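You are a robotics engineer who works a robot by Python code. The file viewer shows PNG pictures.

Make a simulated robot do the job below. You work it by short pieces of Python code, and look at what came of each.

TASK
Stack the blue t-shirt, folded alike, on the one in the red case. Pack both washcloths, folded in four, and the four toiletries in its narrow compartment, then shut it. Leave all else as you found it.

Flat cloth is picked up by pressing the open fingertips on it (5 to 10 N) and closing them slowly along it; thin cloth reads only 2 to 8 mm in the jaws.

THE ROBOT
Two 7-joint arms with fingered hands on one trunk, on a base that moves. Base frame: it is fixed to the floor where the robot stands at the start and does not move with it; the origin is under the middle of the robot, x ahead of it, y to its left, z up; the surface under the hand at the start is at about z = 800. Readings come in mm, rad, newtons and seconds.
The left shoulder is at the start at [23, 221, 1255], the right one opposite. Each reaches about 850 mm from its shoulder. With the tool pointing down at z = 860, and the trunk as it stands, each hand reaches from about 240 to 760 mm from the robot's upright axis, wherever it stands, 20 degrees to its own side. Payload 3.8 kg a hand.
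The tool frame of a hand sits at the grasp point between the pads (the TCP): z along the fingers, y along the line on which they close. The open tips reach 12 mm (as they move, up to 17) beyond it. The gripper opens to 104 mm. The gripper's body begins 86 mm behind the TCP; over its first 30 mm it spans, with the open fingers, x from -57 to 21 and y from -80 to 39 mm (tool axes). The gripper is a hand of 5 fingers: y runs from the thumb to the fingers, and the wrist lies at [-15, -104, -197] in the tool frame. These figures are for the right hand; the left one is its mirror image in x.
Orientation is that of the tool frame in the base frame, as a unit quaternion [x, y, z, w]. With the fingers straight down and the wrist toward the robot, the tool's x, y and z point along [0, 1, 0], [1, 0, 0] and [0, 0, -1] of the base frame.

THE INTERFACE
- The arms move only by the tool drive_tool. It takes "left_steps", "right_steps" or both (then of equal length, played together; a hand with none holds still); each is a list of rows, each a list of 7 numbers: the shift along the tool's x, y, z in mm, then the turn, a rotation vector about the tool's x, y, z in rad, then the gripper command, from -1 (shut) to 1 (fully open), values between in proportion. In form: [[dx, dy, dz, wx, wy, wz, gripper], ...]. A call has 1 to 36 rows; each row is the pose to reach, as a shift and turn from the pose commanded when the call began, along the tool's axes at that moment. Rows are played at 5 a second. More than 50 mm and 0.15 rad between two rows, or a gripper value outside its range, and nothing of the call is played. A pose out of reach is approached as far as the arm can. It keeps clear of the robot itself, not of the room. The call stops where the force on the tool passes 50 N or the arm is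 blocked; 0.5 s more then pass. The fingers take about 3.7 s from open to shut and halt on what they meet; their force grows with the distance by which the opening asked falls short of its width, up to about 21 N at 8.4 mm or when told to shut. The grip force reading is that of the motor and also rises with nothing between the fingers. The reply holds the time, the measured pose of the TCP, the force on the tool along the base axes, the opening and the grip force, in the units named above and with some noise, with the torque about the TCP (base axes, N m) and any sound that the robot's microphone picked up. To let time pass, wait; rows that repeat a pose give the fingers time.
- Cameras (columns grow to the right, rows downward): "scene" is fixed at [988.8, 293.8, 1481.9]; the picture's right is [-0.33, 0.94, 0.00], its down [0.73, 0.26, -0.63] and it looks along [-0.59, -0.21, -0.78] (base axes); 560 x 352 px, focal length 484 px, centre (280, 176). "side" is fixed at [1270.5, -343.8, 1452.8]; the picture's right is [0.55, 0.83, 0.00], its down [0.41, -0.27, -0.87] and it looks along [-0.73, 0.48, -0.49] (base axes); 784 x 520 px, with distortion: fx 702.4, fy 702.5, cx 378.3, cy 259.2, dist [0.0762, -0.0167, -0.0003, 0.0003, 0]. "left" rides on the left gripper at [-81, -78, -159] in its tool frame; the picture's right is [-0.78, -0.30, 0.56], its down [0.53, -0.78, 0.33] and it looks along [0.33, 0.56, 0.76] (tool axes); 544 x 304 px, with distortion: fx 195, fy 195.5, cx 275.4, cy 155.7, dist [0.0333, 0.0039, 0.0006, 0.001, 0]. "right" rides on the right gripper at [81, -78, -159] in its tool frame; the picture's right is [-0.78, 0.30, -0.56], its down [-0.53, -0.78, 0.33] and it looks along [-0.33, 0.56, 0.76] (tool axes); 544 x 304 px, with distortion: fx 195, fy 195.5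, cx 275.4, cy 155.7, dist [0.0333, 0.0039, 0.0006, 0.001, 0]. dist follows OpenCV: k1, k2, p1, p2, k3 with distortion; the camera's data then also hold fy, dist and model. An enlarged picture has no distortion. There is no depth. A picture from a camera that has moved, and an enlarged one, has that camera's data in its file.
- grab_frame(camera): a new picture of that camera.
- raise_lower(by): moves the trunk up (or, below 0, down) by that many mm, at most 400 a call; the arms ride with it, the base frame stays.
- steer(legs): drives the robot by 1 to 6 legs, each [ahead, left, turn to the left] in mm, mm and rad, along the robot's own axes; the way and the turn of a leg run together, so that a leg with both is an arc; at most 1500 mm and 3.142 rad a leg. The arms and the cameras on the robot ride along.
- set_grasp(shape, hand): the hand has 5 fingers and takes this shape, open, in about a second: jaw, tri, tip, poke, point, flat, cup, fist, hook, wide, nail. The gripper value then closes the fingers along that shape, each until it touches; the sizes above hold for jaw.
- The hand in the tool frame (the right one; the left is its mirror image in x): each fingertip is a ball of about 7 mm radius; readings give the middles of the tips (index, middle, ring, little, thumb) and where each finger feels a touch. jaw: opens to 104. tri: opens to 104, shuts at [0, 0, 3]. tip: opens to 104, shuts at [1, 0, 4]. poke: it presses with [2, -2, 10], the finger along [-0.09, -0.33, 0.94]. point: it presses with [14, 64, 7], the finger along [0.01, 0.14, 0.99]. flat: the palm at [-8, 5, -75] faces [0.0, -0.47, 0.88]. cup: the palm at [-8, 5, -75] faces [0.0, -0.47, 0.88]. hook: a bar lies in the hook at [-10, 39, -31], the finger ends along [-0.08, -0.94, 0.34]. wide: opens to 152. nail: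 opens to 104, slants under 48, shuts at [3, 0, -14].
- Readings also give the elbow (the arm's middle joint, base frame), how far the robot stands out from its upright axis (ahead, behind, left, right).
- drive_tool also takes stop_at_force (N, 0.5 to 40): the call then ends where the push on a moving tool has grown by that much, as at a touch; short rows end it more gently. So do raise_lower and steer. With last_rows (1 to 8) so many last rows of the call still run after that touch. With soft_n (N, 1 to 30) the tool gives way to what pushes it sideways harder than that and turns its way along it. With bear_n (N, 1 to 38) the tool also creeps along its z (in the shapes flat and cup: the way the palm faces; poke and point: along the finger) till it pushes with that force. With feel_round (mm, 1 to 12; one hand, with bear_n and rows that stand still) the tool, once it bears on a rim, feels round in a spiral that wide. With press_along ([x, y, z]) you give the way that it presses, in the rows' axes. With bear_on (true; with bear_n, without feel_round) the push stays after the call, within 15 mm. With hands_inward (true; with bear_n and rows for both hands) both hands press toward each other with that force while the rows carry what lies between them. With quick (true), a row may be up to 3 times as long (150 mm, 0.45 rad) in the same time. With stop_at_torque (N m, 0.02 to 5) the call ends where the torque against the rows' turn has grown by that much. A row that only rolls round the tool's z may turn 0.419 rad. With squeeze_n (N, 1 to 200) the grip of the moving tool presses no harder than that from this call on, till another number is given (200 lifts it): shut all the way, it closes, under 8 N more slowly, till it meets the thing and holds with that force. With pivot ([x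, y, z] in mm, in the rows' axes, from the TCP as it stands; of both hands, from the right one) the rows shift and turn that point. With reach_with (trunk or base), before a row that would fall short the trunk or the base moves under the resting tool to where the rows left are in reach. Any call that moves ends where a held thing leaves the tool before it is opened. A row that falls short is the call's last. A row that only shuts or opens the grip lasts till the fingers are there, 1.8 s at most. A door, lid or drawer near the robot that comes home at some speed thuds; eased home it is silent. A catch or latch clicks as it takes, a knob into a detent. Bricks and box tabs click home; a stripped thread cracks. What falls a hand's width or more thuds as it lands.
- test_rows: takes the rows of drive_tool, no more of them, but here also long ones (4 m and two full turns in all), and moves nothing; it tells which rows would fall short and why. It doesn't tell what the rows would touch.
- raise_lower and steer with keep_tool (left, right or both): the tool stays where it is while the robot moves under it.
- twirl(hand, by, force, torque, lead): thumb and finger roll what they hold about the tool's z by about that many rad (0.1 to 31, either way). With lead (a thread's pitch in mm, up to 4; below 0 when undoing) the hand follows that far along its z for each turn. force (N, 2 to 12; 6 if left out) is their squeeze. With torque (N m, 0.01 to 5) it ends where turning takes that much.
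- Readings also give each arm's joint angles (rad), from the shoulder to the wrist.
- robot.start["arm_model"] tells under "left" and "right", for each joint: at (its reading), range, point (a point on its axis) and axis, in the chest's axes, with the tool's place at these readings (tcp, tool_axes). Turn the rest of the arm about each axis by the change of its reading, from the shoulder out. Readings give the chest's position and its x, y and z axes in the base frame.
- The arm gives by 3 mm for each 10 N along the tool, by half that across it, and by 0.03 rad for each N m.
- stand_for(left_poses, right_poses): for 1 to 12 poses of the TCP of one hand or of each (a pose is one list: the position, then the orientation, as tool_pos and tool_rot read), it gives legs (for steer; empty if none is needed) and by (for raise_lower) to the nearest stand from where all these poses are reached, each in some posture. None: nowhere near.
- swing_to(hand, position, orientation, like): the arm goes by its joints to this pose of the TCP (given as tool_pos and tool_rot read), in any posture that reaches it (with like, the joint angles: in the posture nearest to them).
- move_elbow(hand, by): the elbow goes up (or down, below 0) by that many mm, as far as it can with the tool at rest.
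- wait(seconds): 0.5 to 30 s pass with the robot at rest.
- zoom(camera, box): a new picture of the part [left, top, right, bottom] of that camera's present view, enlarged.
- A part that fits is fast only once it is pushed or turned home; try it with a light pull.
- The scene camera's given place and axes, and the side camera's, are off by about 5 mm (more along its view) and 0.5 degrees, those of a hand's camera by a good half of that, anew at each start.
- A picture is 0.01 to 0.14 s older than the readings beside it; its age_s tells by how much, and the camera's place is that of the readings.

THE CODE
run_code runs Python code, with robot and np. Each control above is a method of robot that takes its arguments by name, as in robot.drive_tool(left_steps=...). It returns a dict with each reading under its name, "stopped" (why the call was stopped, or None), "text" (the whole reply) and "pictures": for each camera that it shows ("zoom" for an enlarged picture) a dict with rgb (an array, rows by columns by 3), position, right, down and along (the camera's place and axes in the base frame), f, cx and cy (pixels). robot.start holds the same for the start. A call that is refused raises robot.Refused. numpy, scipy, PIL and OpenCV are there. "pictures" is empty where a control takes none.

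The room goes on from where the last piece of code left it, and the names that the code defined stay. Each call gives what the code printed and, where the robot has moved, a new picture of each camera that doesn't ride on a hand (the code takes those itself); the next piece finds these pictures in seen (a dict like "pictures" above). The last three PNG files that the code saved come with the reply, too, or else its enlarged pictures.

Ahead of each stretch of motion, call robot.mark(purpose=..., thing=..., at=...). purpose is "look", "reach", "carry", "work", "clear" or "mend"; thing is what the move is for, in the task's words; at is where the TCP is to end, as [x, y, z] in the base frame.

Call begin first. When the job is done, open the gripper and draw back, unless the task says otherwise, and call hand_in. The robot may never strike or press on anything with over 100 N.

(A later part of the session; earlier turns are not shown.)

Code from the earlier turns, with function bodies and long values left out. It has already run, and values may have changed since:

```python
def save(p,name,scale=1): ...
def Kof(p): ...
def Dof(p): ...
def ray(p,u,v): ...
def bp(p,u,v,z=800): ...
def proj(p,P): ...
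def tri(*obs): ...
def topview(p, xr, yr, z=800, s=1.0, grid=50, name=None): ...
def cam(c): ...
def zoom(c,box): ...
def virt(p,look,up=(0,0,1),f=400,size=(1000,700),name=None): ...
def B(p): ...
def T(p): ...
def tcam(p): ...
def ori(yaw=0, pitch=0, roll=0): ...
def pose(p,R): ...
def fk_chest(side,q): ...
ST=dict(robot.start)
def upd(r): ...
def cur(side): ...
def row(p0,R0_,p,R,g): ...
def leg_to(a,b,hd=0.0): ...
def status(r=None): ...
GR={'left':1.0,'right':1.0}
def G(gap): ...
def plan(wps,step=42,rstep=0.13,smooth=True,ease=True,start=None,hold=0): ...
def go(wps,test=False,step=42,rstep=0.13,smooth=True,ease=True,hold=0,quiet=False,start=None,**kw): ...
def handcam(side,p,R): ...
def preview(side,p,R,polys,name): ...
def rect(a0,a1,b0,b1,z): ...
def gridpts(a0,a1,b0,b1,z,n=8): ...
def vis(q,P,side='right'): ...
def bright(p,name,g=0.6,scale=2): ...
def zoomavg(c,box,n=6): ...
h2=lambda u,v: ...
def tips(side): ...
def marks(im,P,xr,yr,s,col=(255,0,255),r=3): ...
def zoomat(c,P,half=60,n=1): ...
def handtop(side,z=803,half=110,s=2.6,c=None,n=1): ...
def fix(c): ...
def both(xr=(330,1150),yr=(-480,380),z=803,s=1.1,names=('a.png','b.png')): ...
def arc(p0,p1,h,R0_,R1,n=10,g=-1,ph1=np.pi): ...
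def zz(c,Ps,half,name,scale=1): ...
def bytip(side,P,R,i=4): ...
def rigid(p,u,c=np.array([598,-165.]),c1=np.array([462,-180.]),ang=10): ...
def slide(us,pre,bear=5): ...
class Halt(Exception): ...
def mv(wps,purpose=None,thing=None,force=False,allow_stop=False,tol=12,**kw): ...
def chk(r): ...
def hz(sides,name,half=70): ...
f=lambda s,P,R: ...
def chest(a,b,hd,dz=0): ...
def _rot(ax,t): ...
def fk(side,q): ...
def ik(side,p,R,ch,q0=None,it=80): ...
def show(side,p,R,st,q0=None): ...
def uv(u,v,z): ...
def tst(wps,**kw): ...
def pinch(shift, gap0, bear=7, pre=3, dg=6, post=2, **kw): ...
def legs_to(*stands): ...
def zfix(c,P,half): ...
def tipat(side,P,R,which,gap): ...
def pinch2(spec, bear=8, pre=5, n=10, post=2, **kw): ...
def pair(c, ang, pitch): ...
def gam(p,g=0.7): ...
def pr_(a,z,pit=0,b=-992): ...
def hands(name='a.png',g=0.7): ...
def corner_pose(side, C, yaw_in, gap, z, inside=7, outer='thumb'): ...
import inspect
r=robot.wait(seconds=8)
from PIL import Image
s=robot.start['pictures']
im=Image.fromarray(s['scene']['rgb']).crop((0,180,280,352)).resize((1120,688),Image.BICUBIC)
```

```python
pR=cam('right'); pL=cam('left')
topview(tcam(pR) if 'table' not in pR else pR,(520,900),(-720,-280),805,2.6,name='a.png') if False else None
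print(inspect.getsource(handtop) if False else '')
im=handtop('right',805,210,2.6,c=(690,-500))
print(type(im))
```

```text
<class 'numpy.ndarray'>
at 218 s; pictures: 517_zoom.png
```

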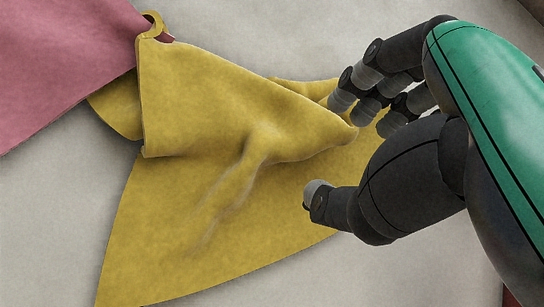

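```python
Image.fromarray(im).save('a.png')
zz('right',[(720,-400,812)],40,'b.png',scale=2)
zz('left',[(720,-400,812)],45,'c.png',scale=2)
```

```text
at 218 s; pictures: a.png, b.png, c.png
```

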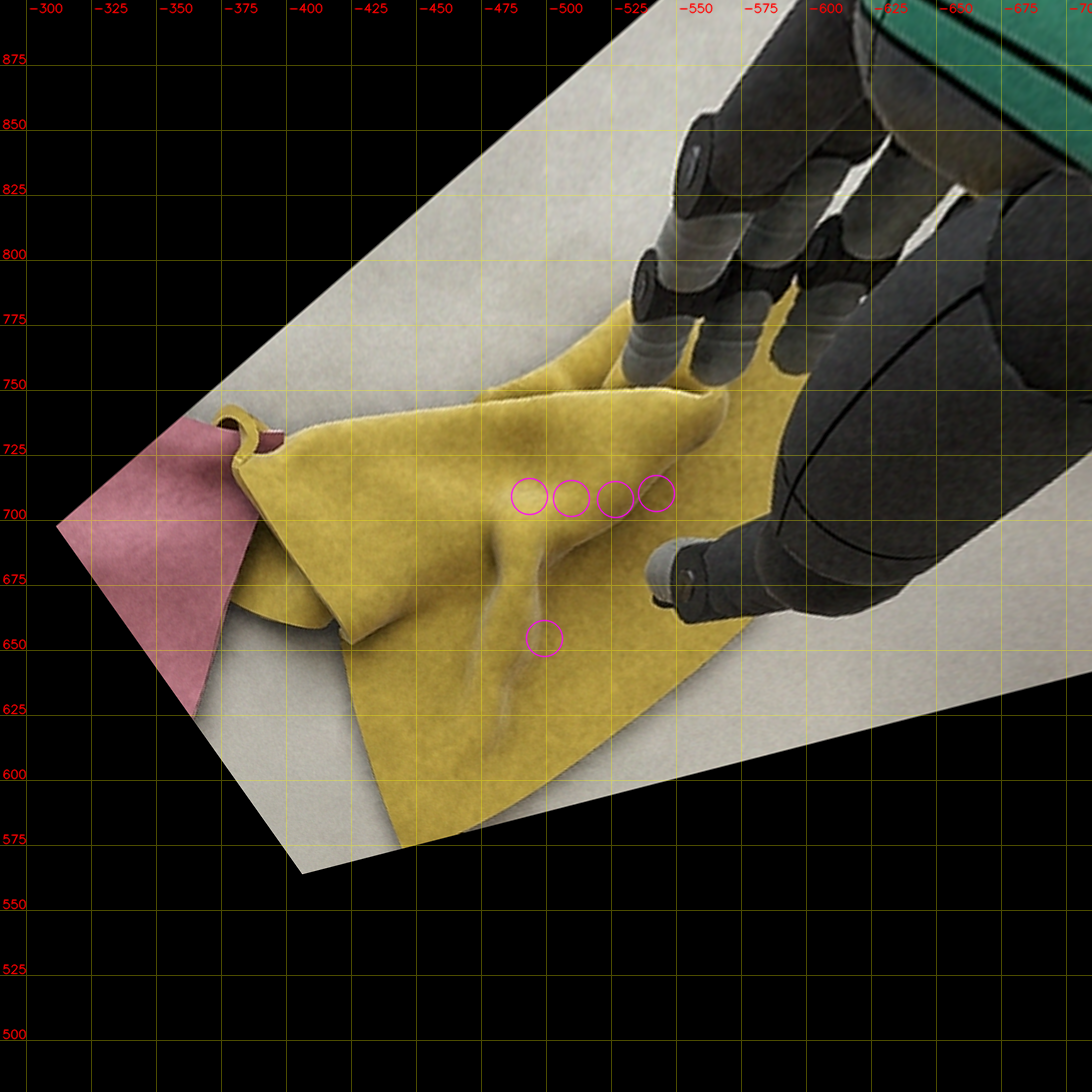

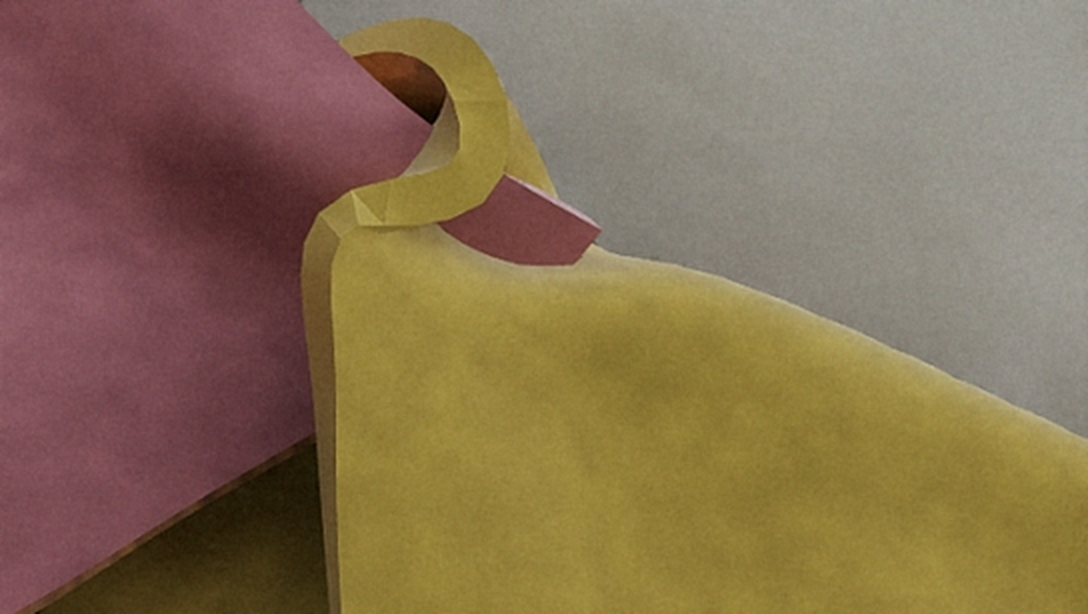

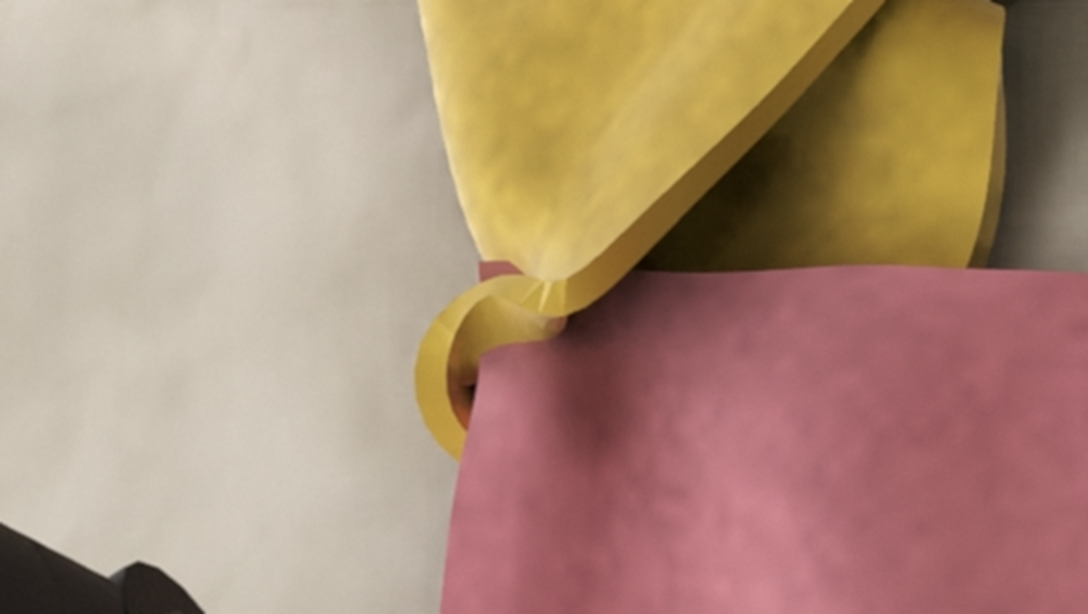

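```python
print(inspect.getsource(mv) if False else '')
print(mv.__doc__, pinch2.__doc__)
w={'left':[((692,-278,850),ori(-80,0,0),G(20)),((692,-280,815),ori(-80,0,0),G(20))],
   'right':[((708,-472,880),ori(0,0,0),G(90)),((708,-470,828),ori(0,0,0),G(90))]}
mv(w,'mend','washcloths',step=14)
print(tips('left'),tips('right'))
hz(['left','right'],'a.png',90)
both((560,860),(-600,-200),803,3,names=('b.png','c.png'))
```

```text
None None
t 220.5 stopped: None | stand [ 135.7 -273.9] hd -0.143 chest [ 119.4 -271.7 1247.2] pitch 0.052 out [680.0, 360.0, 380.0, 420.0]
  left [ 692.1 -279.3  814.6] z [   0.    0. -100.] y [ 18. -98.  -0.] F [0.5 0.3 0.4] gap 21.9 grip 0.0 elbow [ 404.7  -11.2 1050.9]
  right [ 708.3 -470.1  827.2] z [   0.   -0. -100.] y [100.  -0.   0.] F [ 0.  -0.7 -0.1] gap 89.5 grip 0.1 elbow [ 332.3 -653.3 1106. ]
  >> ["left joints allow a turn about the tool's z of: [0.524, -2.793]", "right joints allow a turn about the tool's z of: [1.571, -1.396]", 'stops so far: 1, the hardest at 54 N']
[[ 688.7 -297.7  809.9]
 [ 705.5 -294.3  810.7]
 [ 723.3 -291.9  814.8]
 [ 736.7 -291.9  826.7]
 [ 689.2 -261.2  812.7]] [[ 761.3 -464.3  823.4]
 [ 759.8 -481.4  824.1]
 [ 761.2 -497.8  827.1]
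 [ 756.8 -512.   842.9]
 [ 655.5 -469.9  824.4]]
at 221 s; pictures: scene, side, a.png, b.png, c.png
```

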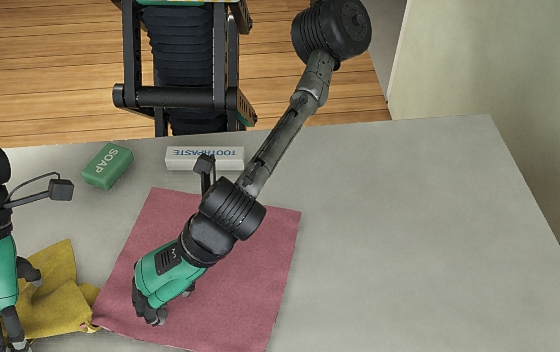

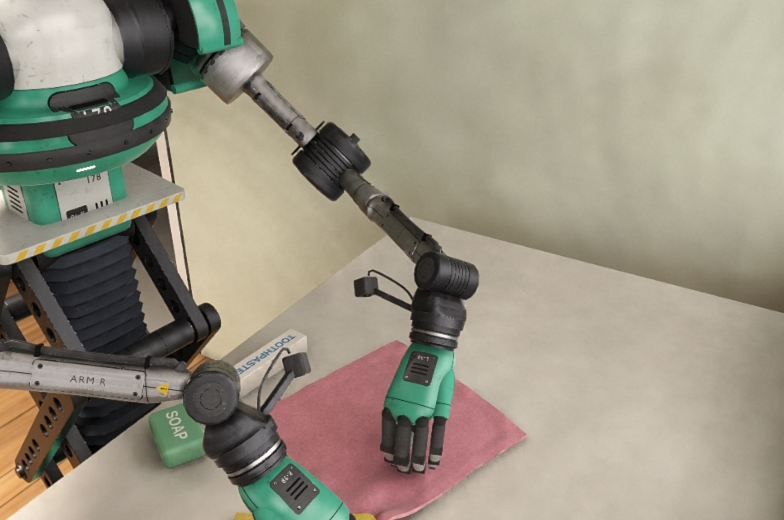

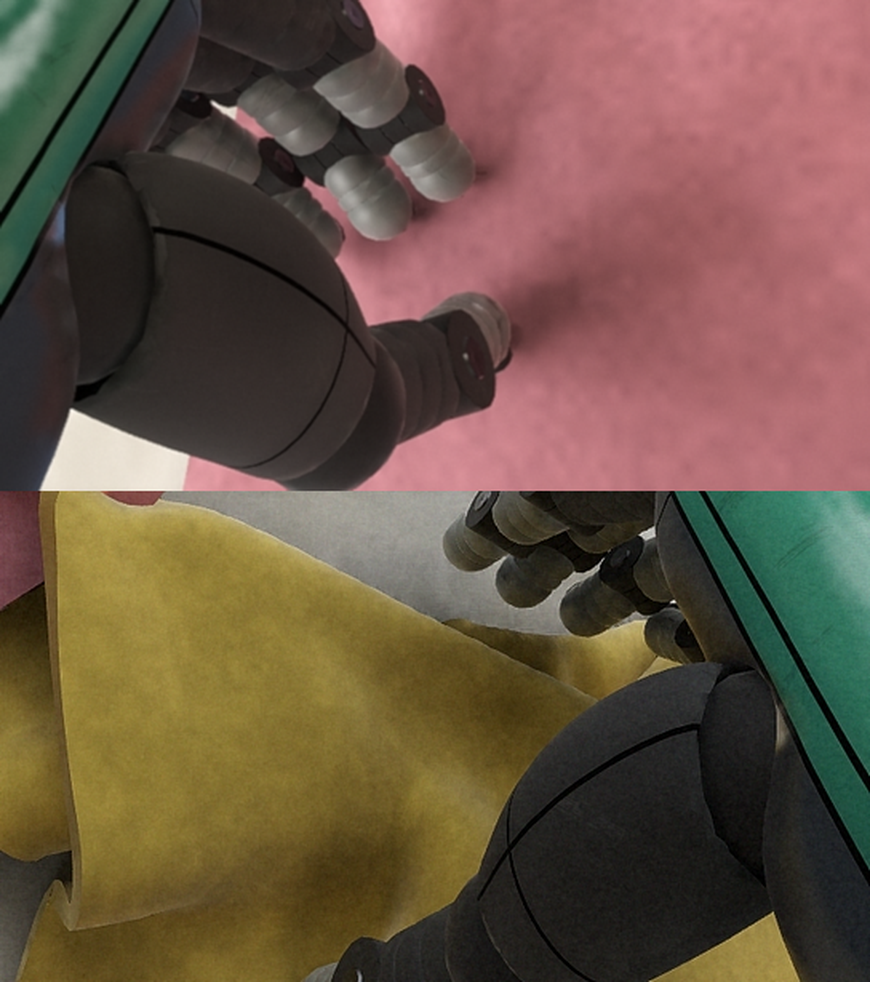

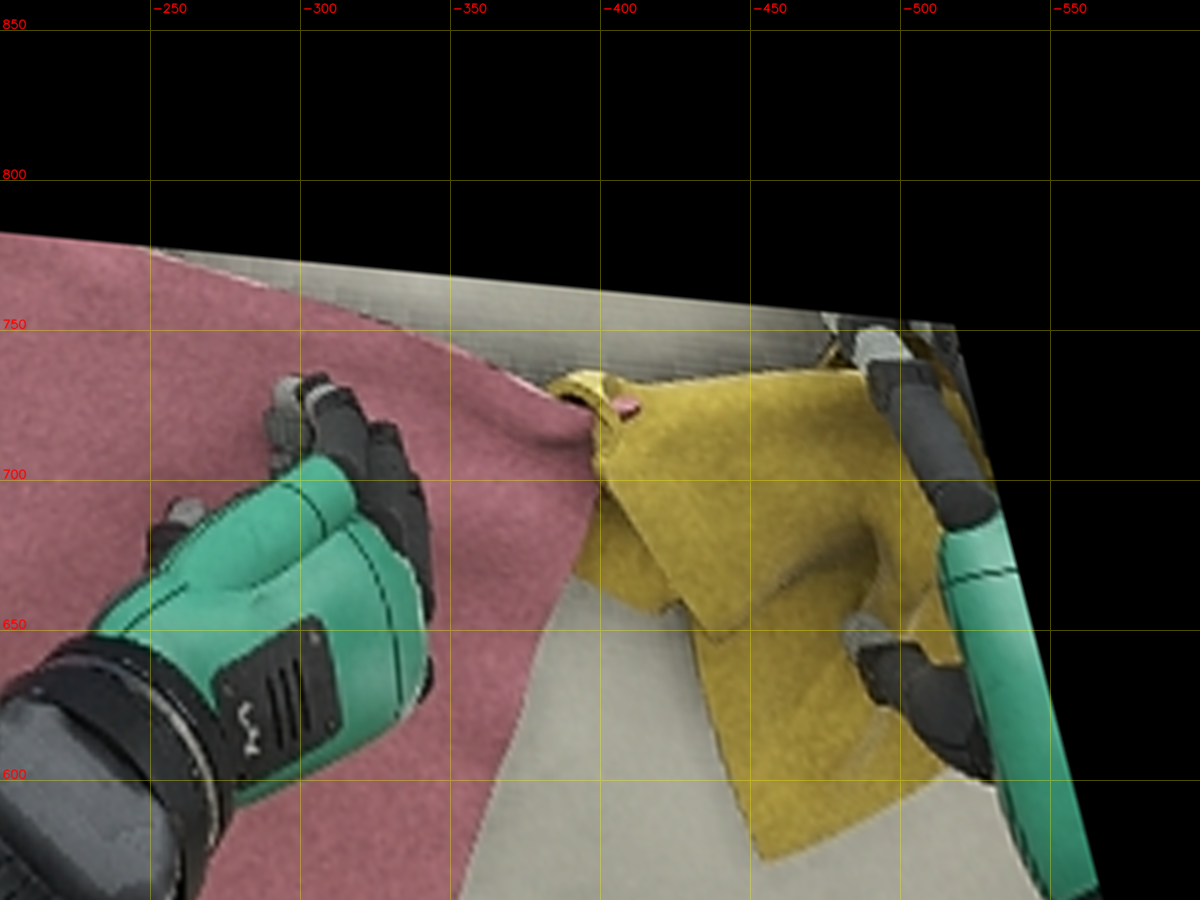

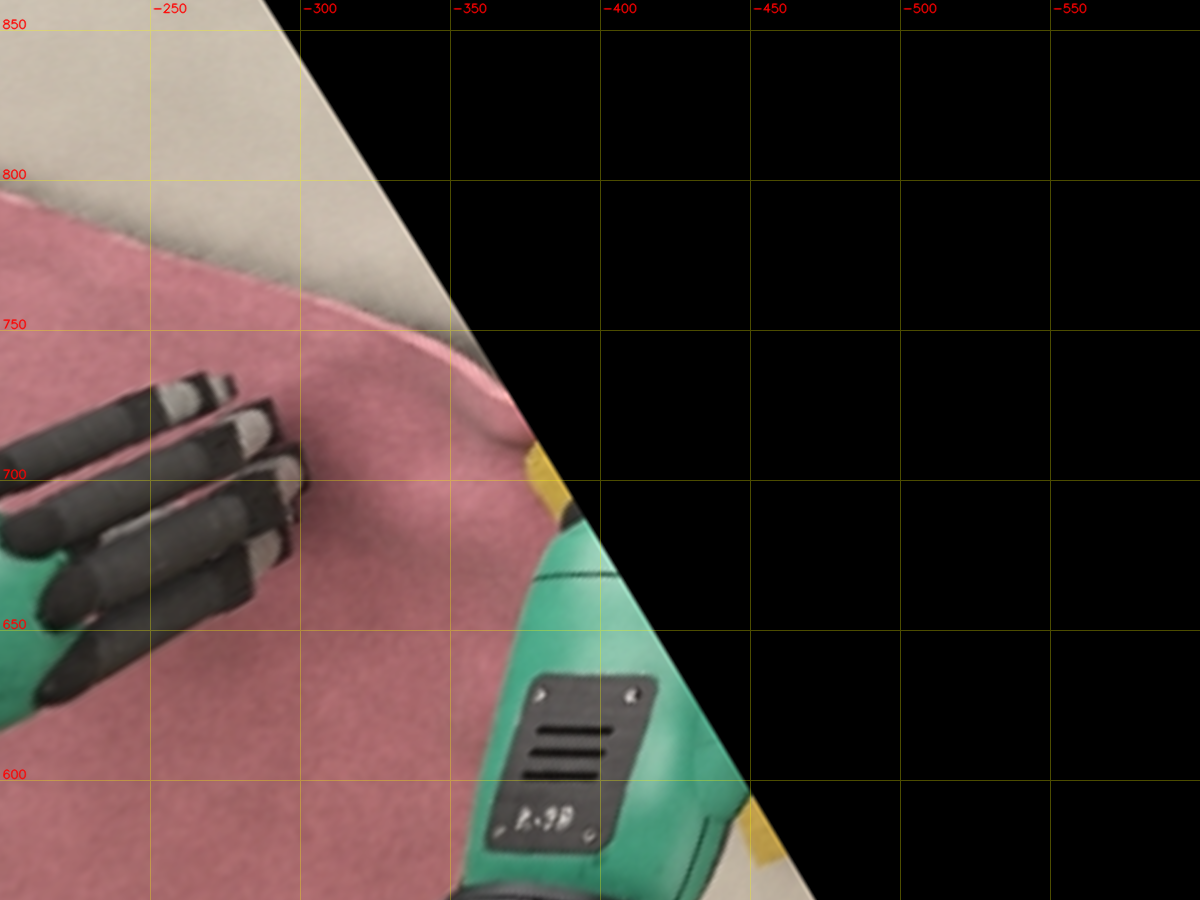

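```python
robot.mark(purpose='mend',thing='yellow washcloth',at=list(map(float,B(np.array([708,-470,818.])))))
pinch2({'right':(90,0,0)},bear=6,pre=5,n=13,post=3)
robot.mark(purpose='mend',thing='pink washcloth',at=list(map(float,B(np.array([692,-280,811.])))))
r=robot.drive_tool(left_steps=[[0,0,0,0,0,0,G(20)]]*6,bear_n=35,bear_on=True); upd(r); status()
print(tips('left'),tips('right'))
hz(['left','right'],'a.png',90)
```

```text
t 228.0 stopped: None | stand [ 135.7 -273.9] hd -0.143 chest [ 118.9 -271.4 1247.2] pitch 0.051 out [650.0, 360.0, 380.0, 420.0]
  left [ 691.8 -278.8  815. ] z [   0.    0. -100.] y [ 18. -98.  -0.] F [ 0.3 -0.3 -0.1] gap 21.9 grip 0.0 elbow [ 404.7  -11.2 1050.9]
  right [ 708.4 -469.7  815.4] z [   1.   -0. -100.] y [100.   0.   1.] F [-0.  -0.1  6.1] gap 13.7 grip 20.5 elbow [ 332.  -648.6 1100. ]
  >> ['left_mean force: [0.3, 0.02, 0.12]', 'right_mean force: [0.14, -0.38, 4.7]']
t 229.7 stopped: None | stand [ 135.7 -273.9] hd -0.143 chest [ 114.4 -271.6 1247.2] pitch 0.048 out [650.0, 360.0, 370.0, 420.0]
  left [ 693.2 -283.7  809.8] z [   1.   -1. -100.] y [ 18. -98.   1.] F [-4.2  0.2 33.8] gap 20.3 grip 0.9 elbow [ 405.8  -18.5 1050. ]
  right [ 705.6 -470.3  815.5] z [   1.   -0. -100.] y [100.  -0.   1.] F [ 0.9 -0.7  3.6] gap 12.2 grip 21.0 elbow [ 331.3 -648.1 1099.8]
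[[ 689.4 -297.3  807.5]
 [ 706.3 -294.2  807.6]
 [ 723.  -290.5  809.5]
 [ 736.9 -288.8  822.2]
 [ 691.  -271.6  808.8]] [[ 720.2 -464.1  811.2]
 [ 719.7 -480.7  812.1]
 [ 716.3 -497.8  815.8]
 [ 717.3 -512.8  827.3]
 [ 702.7 -469.   816.4]]
at 230 s; pictures: scene, side, a.png
```

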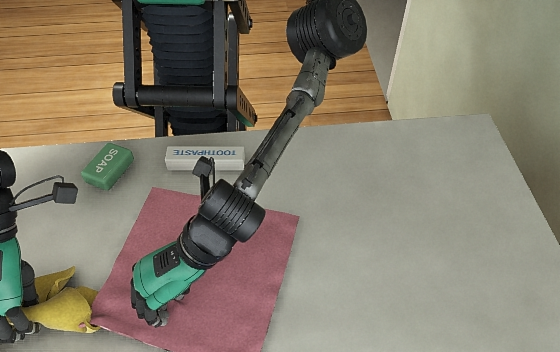

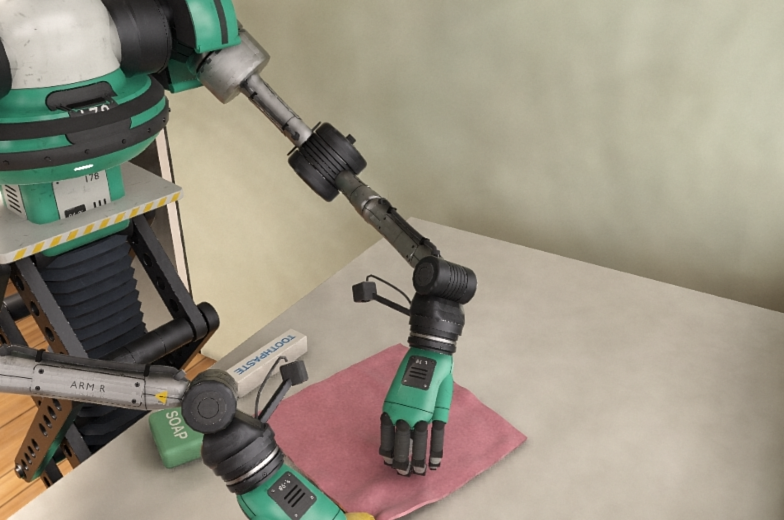

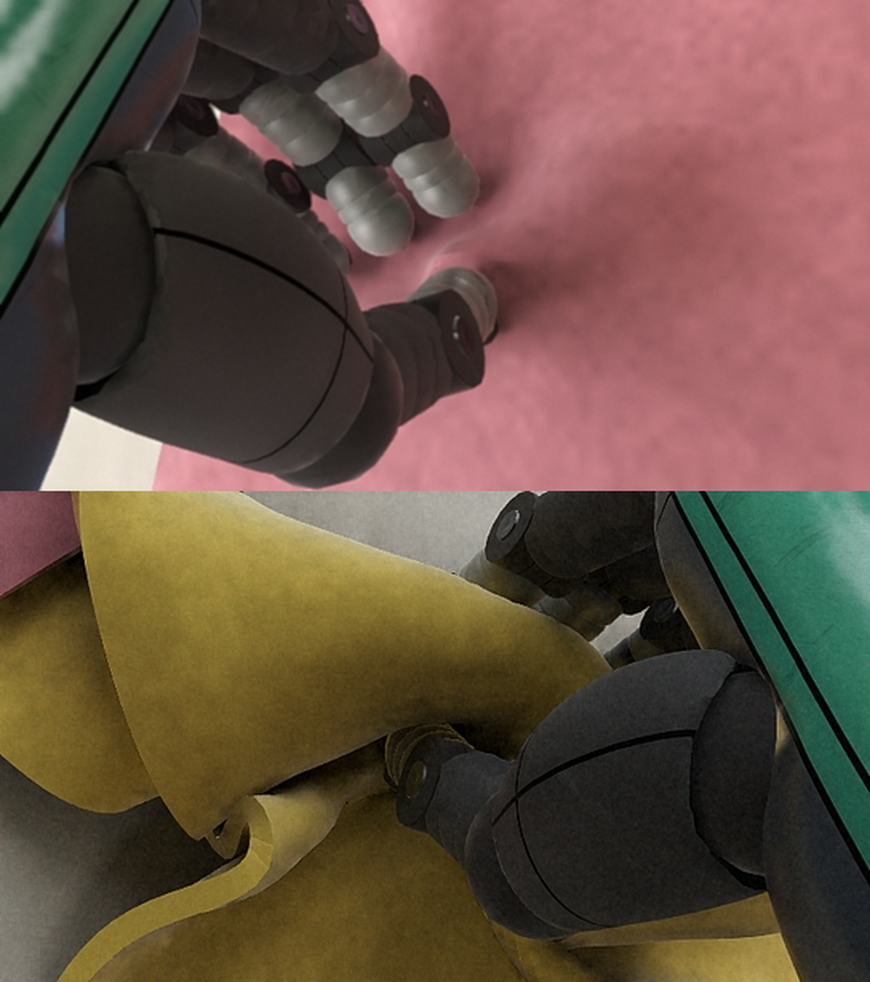

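```python
for ro in (40,-40): print(ro, ori(0,0,ro)[:,2] if isinstance(ori(0,0,ro),np.ndarray) else ori(0,0,ro).as_matrix()[:,2])
Rz=ori(0,0,40); zz_=Rz[:,2] if isinstance(Rz,np.ndarray) else Rz.as_matrix()[:,2]
sg=1 if zz_[1]>0 else -1
print(GR)
print(tst({'right':[((708,-468,850),ori(0,0,0),-1),((710,-470,852),ori(0,0,sg*40),-1),((715,-560,860),ori(0,0,sg*40),-1)]}))
```

```text
40 [ 0.   0.6 -0.8]
-40 [ 0.  -0.6 -0.8]
{'left': -0.6153846153846154, 'right': -1.0}
10 rows; every row is in reach
None
at 230 s; pictures: scene, side
```

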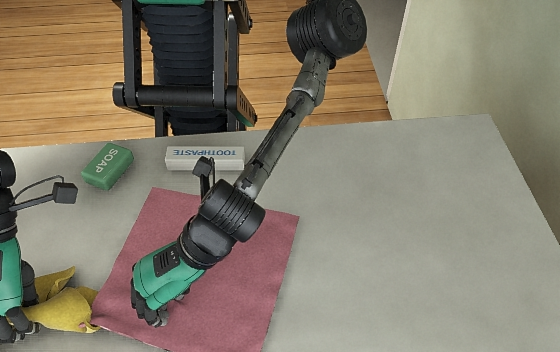

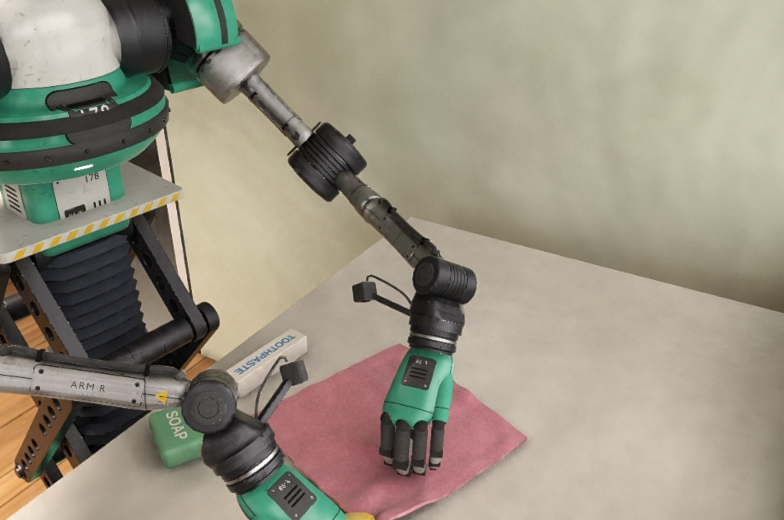

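```python
mv({'right':[((708,-462,845),ori(0,0,10),-1),((710,-462,855),ori(0,0,42),-1)]},'mend','yellow washcloth',step=15,allow_stop=True)
if not ST['stopped']:
    mv({'right':[((716,-555,862),ori(0,0,42),-1)]},'mend','yellow washcloth',step=5,ease=False,allow_stop=True,stop_at_force=30)
print(ST['stopped'])
zz('scene',[(715,-420,830)],60,'a.png',scale=2)
hz(['left','right'],'b.png',140)
```

```text
t 231.8 stopped: None | stand [ 135.7 -273.9] hd -0.143 chest [ 114.4 -271.6 1247.2] pitch 0.048 out [660.0, 360.0, 370.0, 440.0]
  left [ 693.5 -284.1  810.1] z [   1.   -1. -100.] y [ 18. -98.   1.] F [-5.1  1.3 35.4] gap 18.8 grip 0.2 elbow [ 405.8  -18.5 1050. ]
  right [ 710.  -461.6  853.8] z [ -0.  67. -74.] y [100.   0.   0.] F [ 0.1 -0.2 -0.9] gap 12.0 grip 21.5 elbow [ 298.1 -664.8 1076. ]
  >> ['left_still pressing with: 35', "right joints allow a turn about the tool's z of: [1.745, -0.698]", 'stops so far: 1, the hardest at 54 N']
t 236.1 stopped: None | stand [ 135.7 -273.9] hd -0.143 chest [ 115.4 -270.8 1246.9] pitch 0.048 out [670.0, 360.0, 370.0, 440.0]
  left [ 694.8 -286.6  811.1] z [   2.   -2. -100.] y [ 17. -98.   2.] F [-2.  -5.1 34.8] gap 20.3 grip 1.1 elbow [ 405.6  -19.4 1049.9]
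  right [ 715.3 -547.5  859.4] z [ -1.  67. -74.] y [100.   1.  -0.] F [-0.6 12.6 -3.2] gap 6.3 grip 21.1 elbow [ 300.3 -672.3 1086. ]
  >> ['left_still pressing with: 35', "right joints allow a turn about the tool's z of: [1.571, -0.349]", 'stops so far: 1, the hardest at 54 N']
None
at 236 s; pictures: scene, side, a.png, b.png
```

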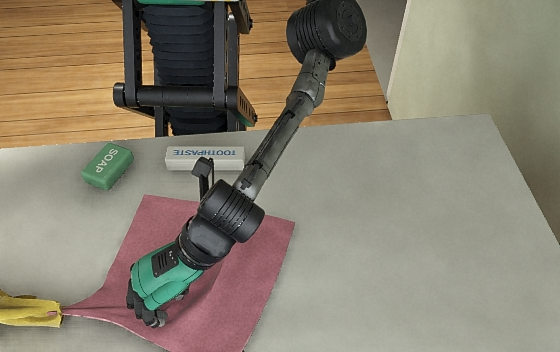

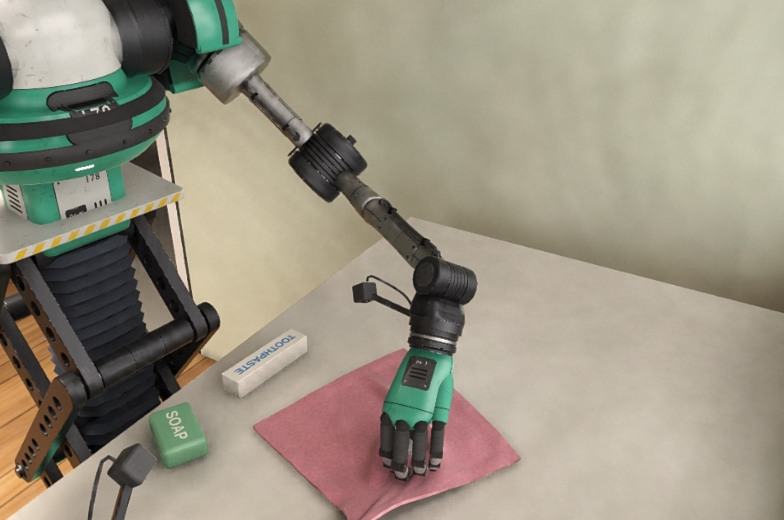

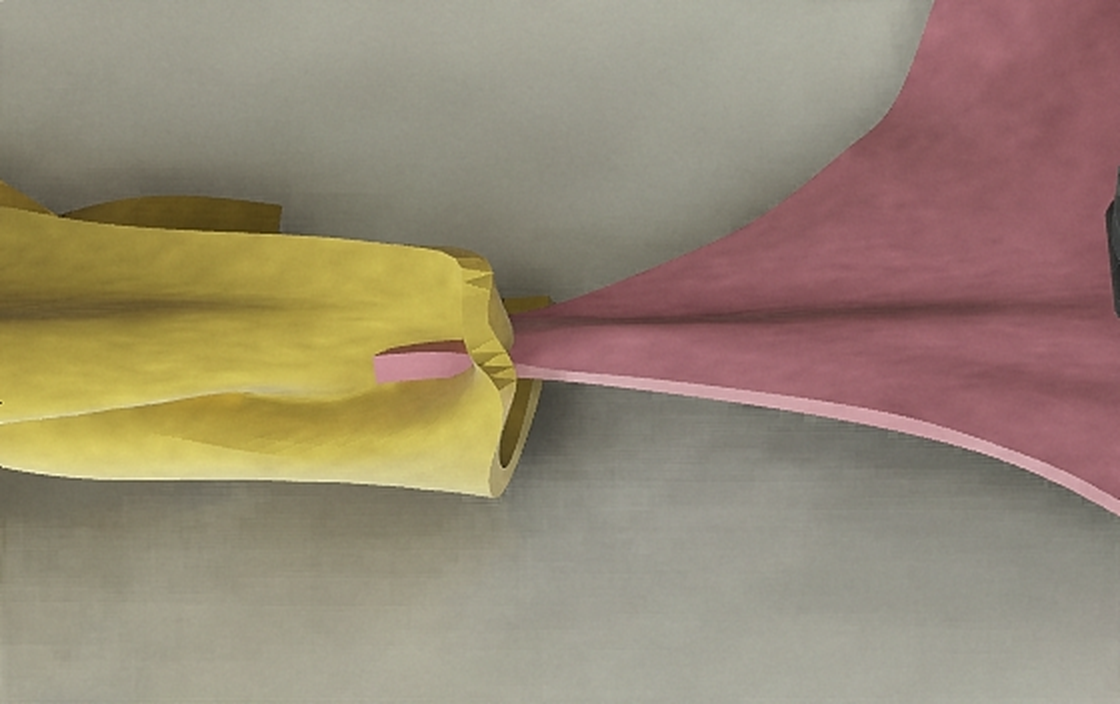

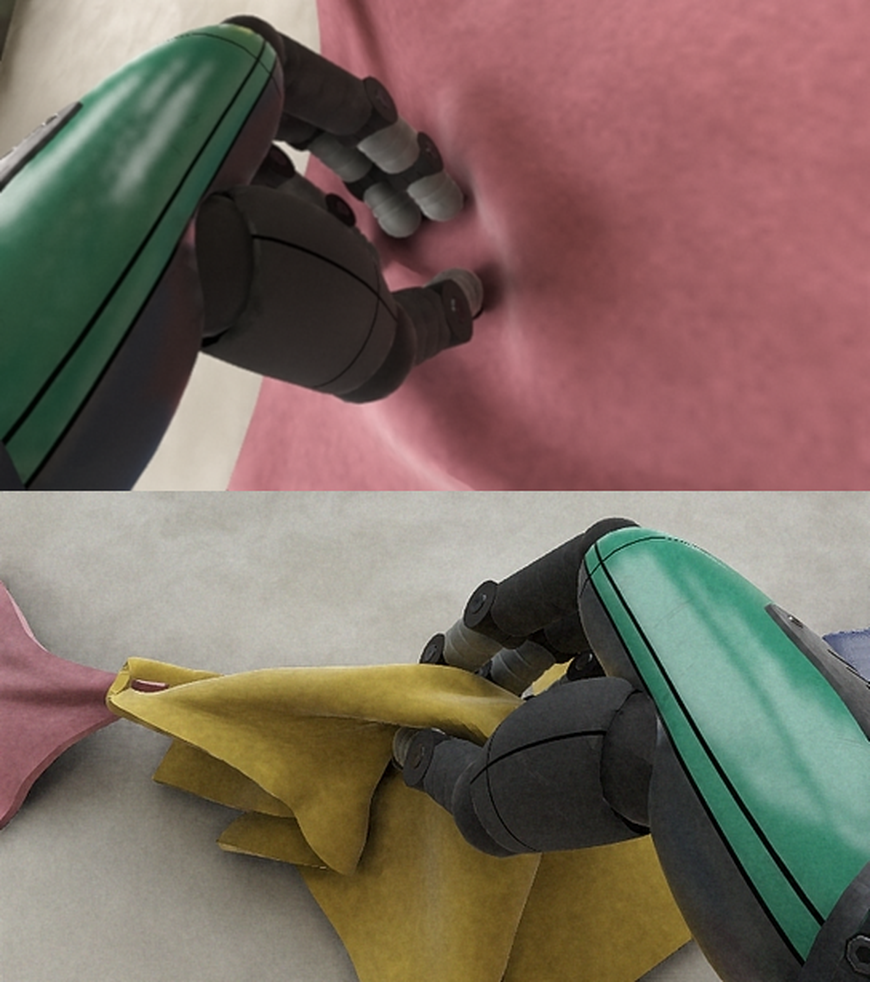

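```python
mv({'right':[((720,-605,864),ori(0,0,44),-1)]},'mend','yellow washcloth',step=5,ease=False,allow_stop=True,stop_at_force=18,tol=25)
print(ST['stopped'])
zz('scene',[(715,-430,830)],60,'a.png',scale=2)
hz(['left','right'],'b.png',160)
```

```text
t 239.0 stopped: None | stand [ 135.7 -273.9] hd -0.143 chest [ 116.1 -270.5 1246.9] pitch 0.049 out [680.0, 360.0, 370.0, 470.0]
  left [ 694.6 -293.8  811.1] z [   3.   -6. -100.] y [ 17. -98.   6.] F [  0.6 -17.8  34.3] gap 21.5 grip 7.4 elbow [ 403.7  -20.4 1047. ]
  right [ 719.5 -596.8  861.4] z [ -1.  70. -72.] y [100.   1.  -0.] F [-1.3 26.3 -5.8] gap 1.3 grip 21.6 elbow [ 319.6 -659.4 1094.9]
  >> ['left_still pressing with: 35', "right joints allow a turn about the tool's z of: [1.396, 0.0]", 'stops so far: 1, the hardest at 54 N']
None
at 239 s; pictures: scene, side, a.png, b.png
```

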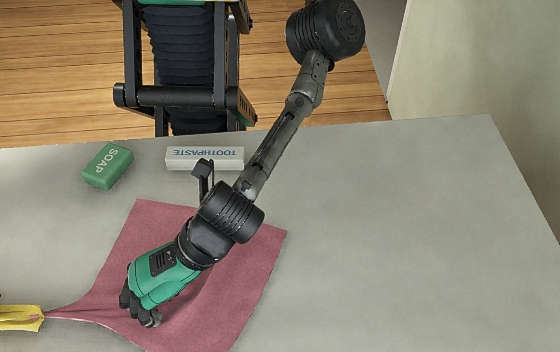

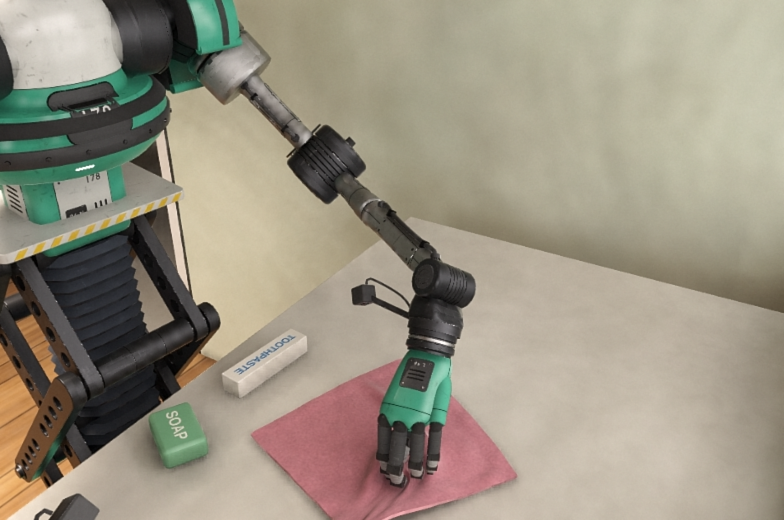

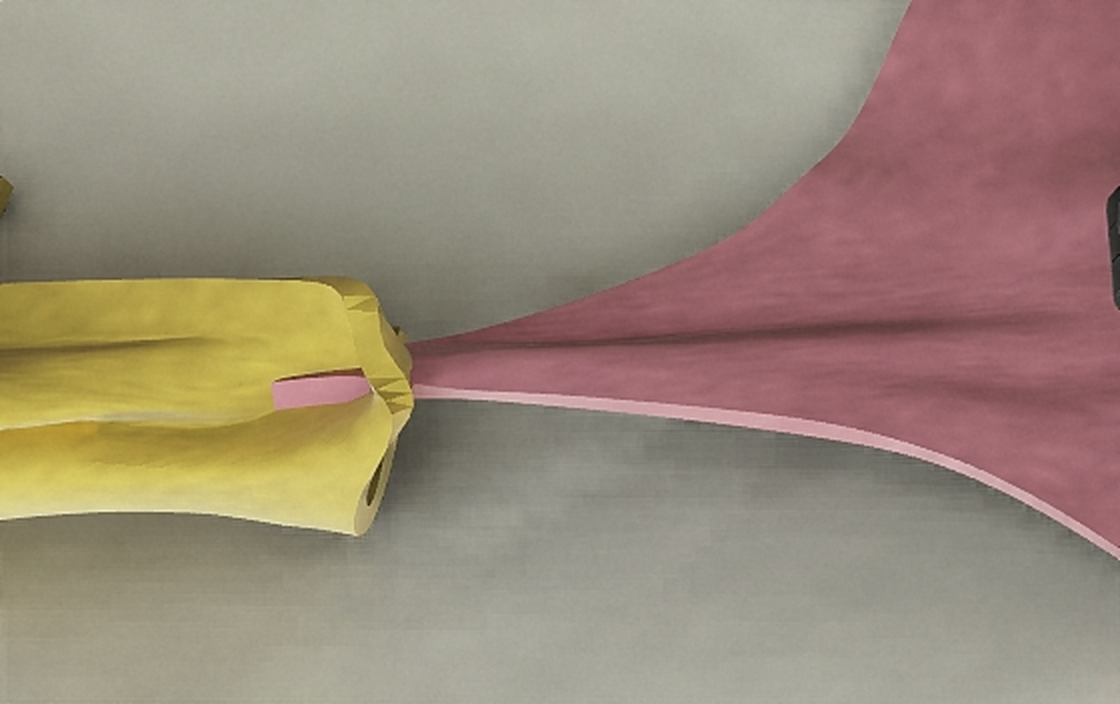

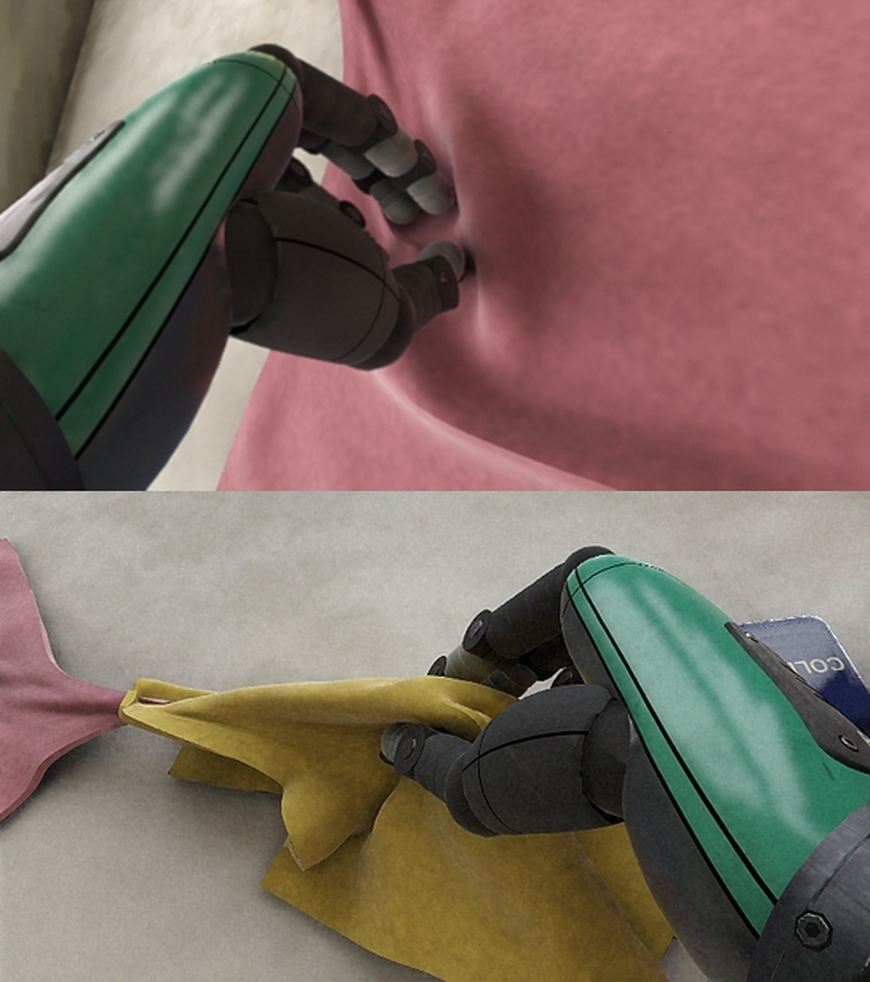

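```python
mv({'right':[((714,-520,860),ori(0,0,40),-1),((706,-452,872),ori(0,0,5),-1)]},'mend','yellow washcloth',step=14,allow_stop=True,tol=25)
print(ST['stopped'])
both((480,860),(-640,-100),803,2.4,names=('a.png','b.png'))
hz(['right'],'c.png',200)
```

```text
t 242.9 stopped: None | stand [ 135.7 -273.9] hd -0.143 chest [ 115.3 -272.9 1247.5] pitch 0.048 out [650.0, 360.0, 370.0, 440.0]
  left [ 695.1 -290.2  810.5] z [   2.   -4. -100.] y [ 18. -98.   4.] F [ 0.4 -9.1 36.5] gap 19.6 grip 0.5 elbow [ 405.1  -20.1 1048.9]
  right [ 712.6 -468.   874. ] z [   0.    9. -100.] y [100.  -2.   0.] F [-0.2 -0.1 -0.2] gap 0.9 grip 20.7 elbow [ 333.8 -666.8 1126.1]
  >> ['left_still pressing with: 35', "right joints allow a turn about the tool's z of: [1.571, -1.396]", 'stops so far: 1, the hardest at 54 N']
None
at 243 s; pictures: scene, side, a.png, b.png, c.png
```

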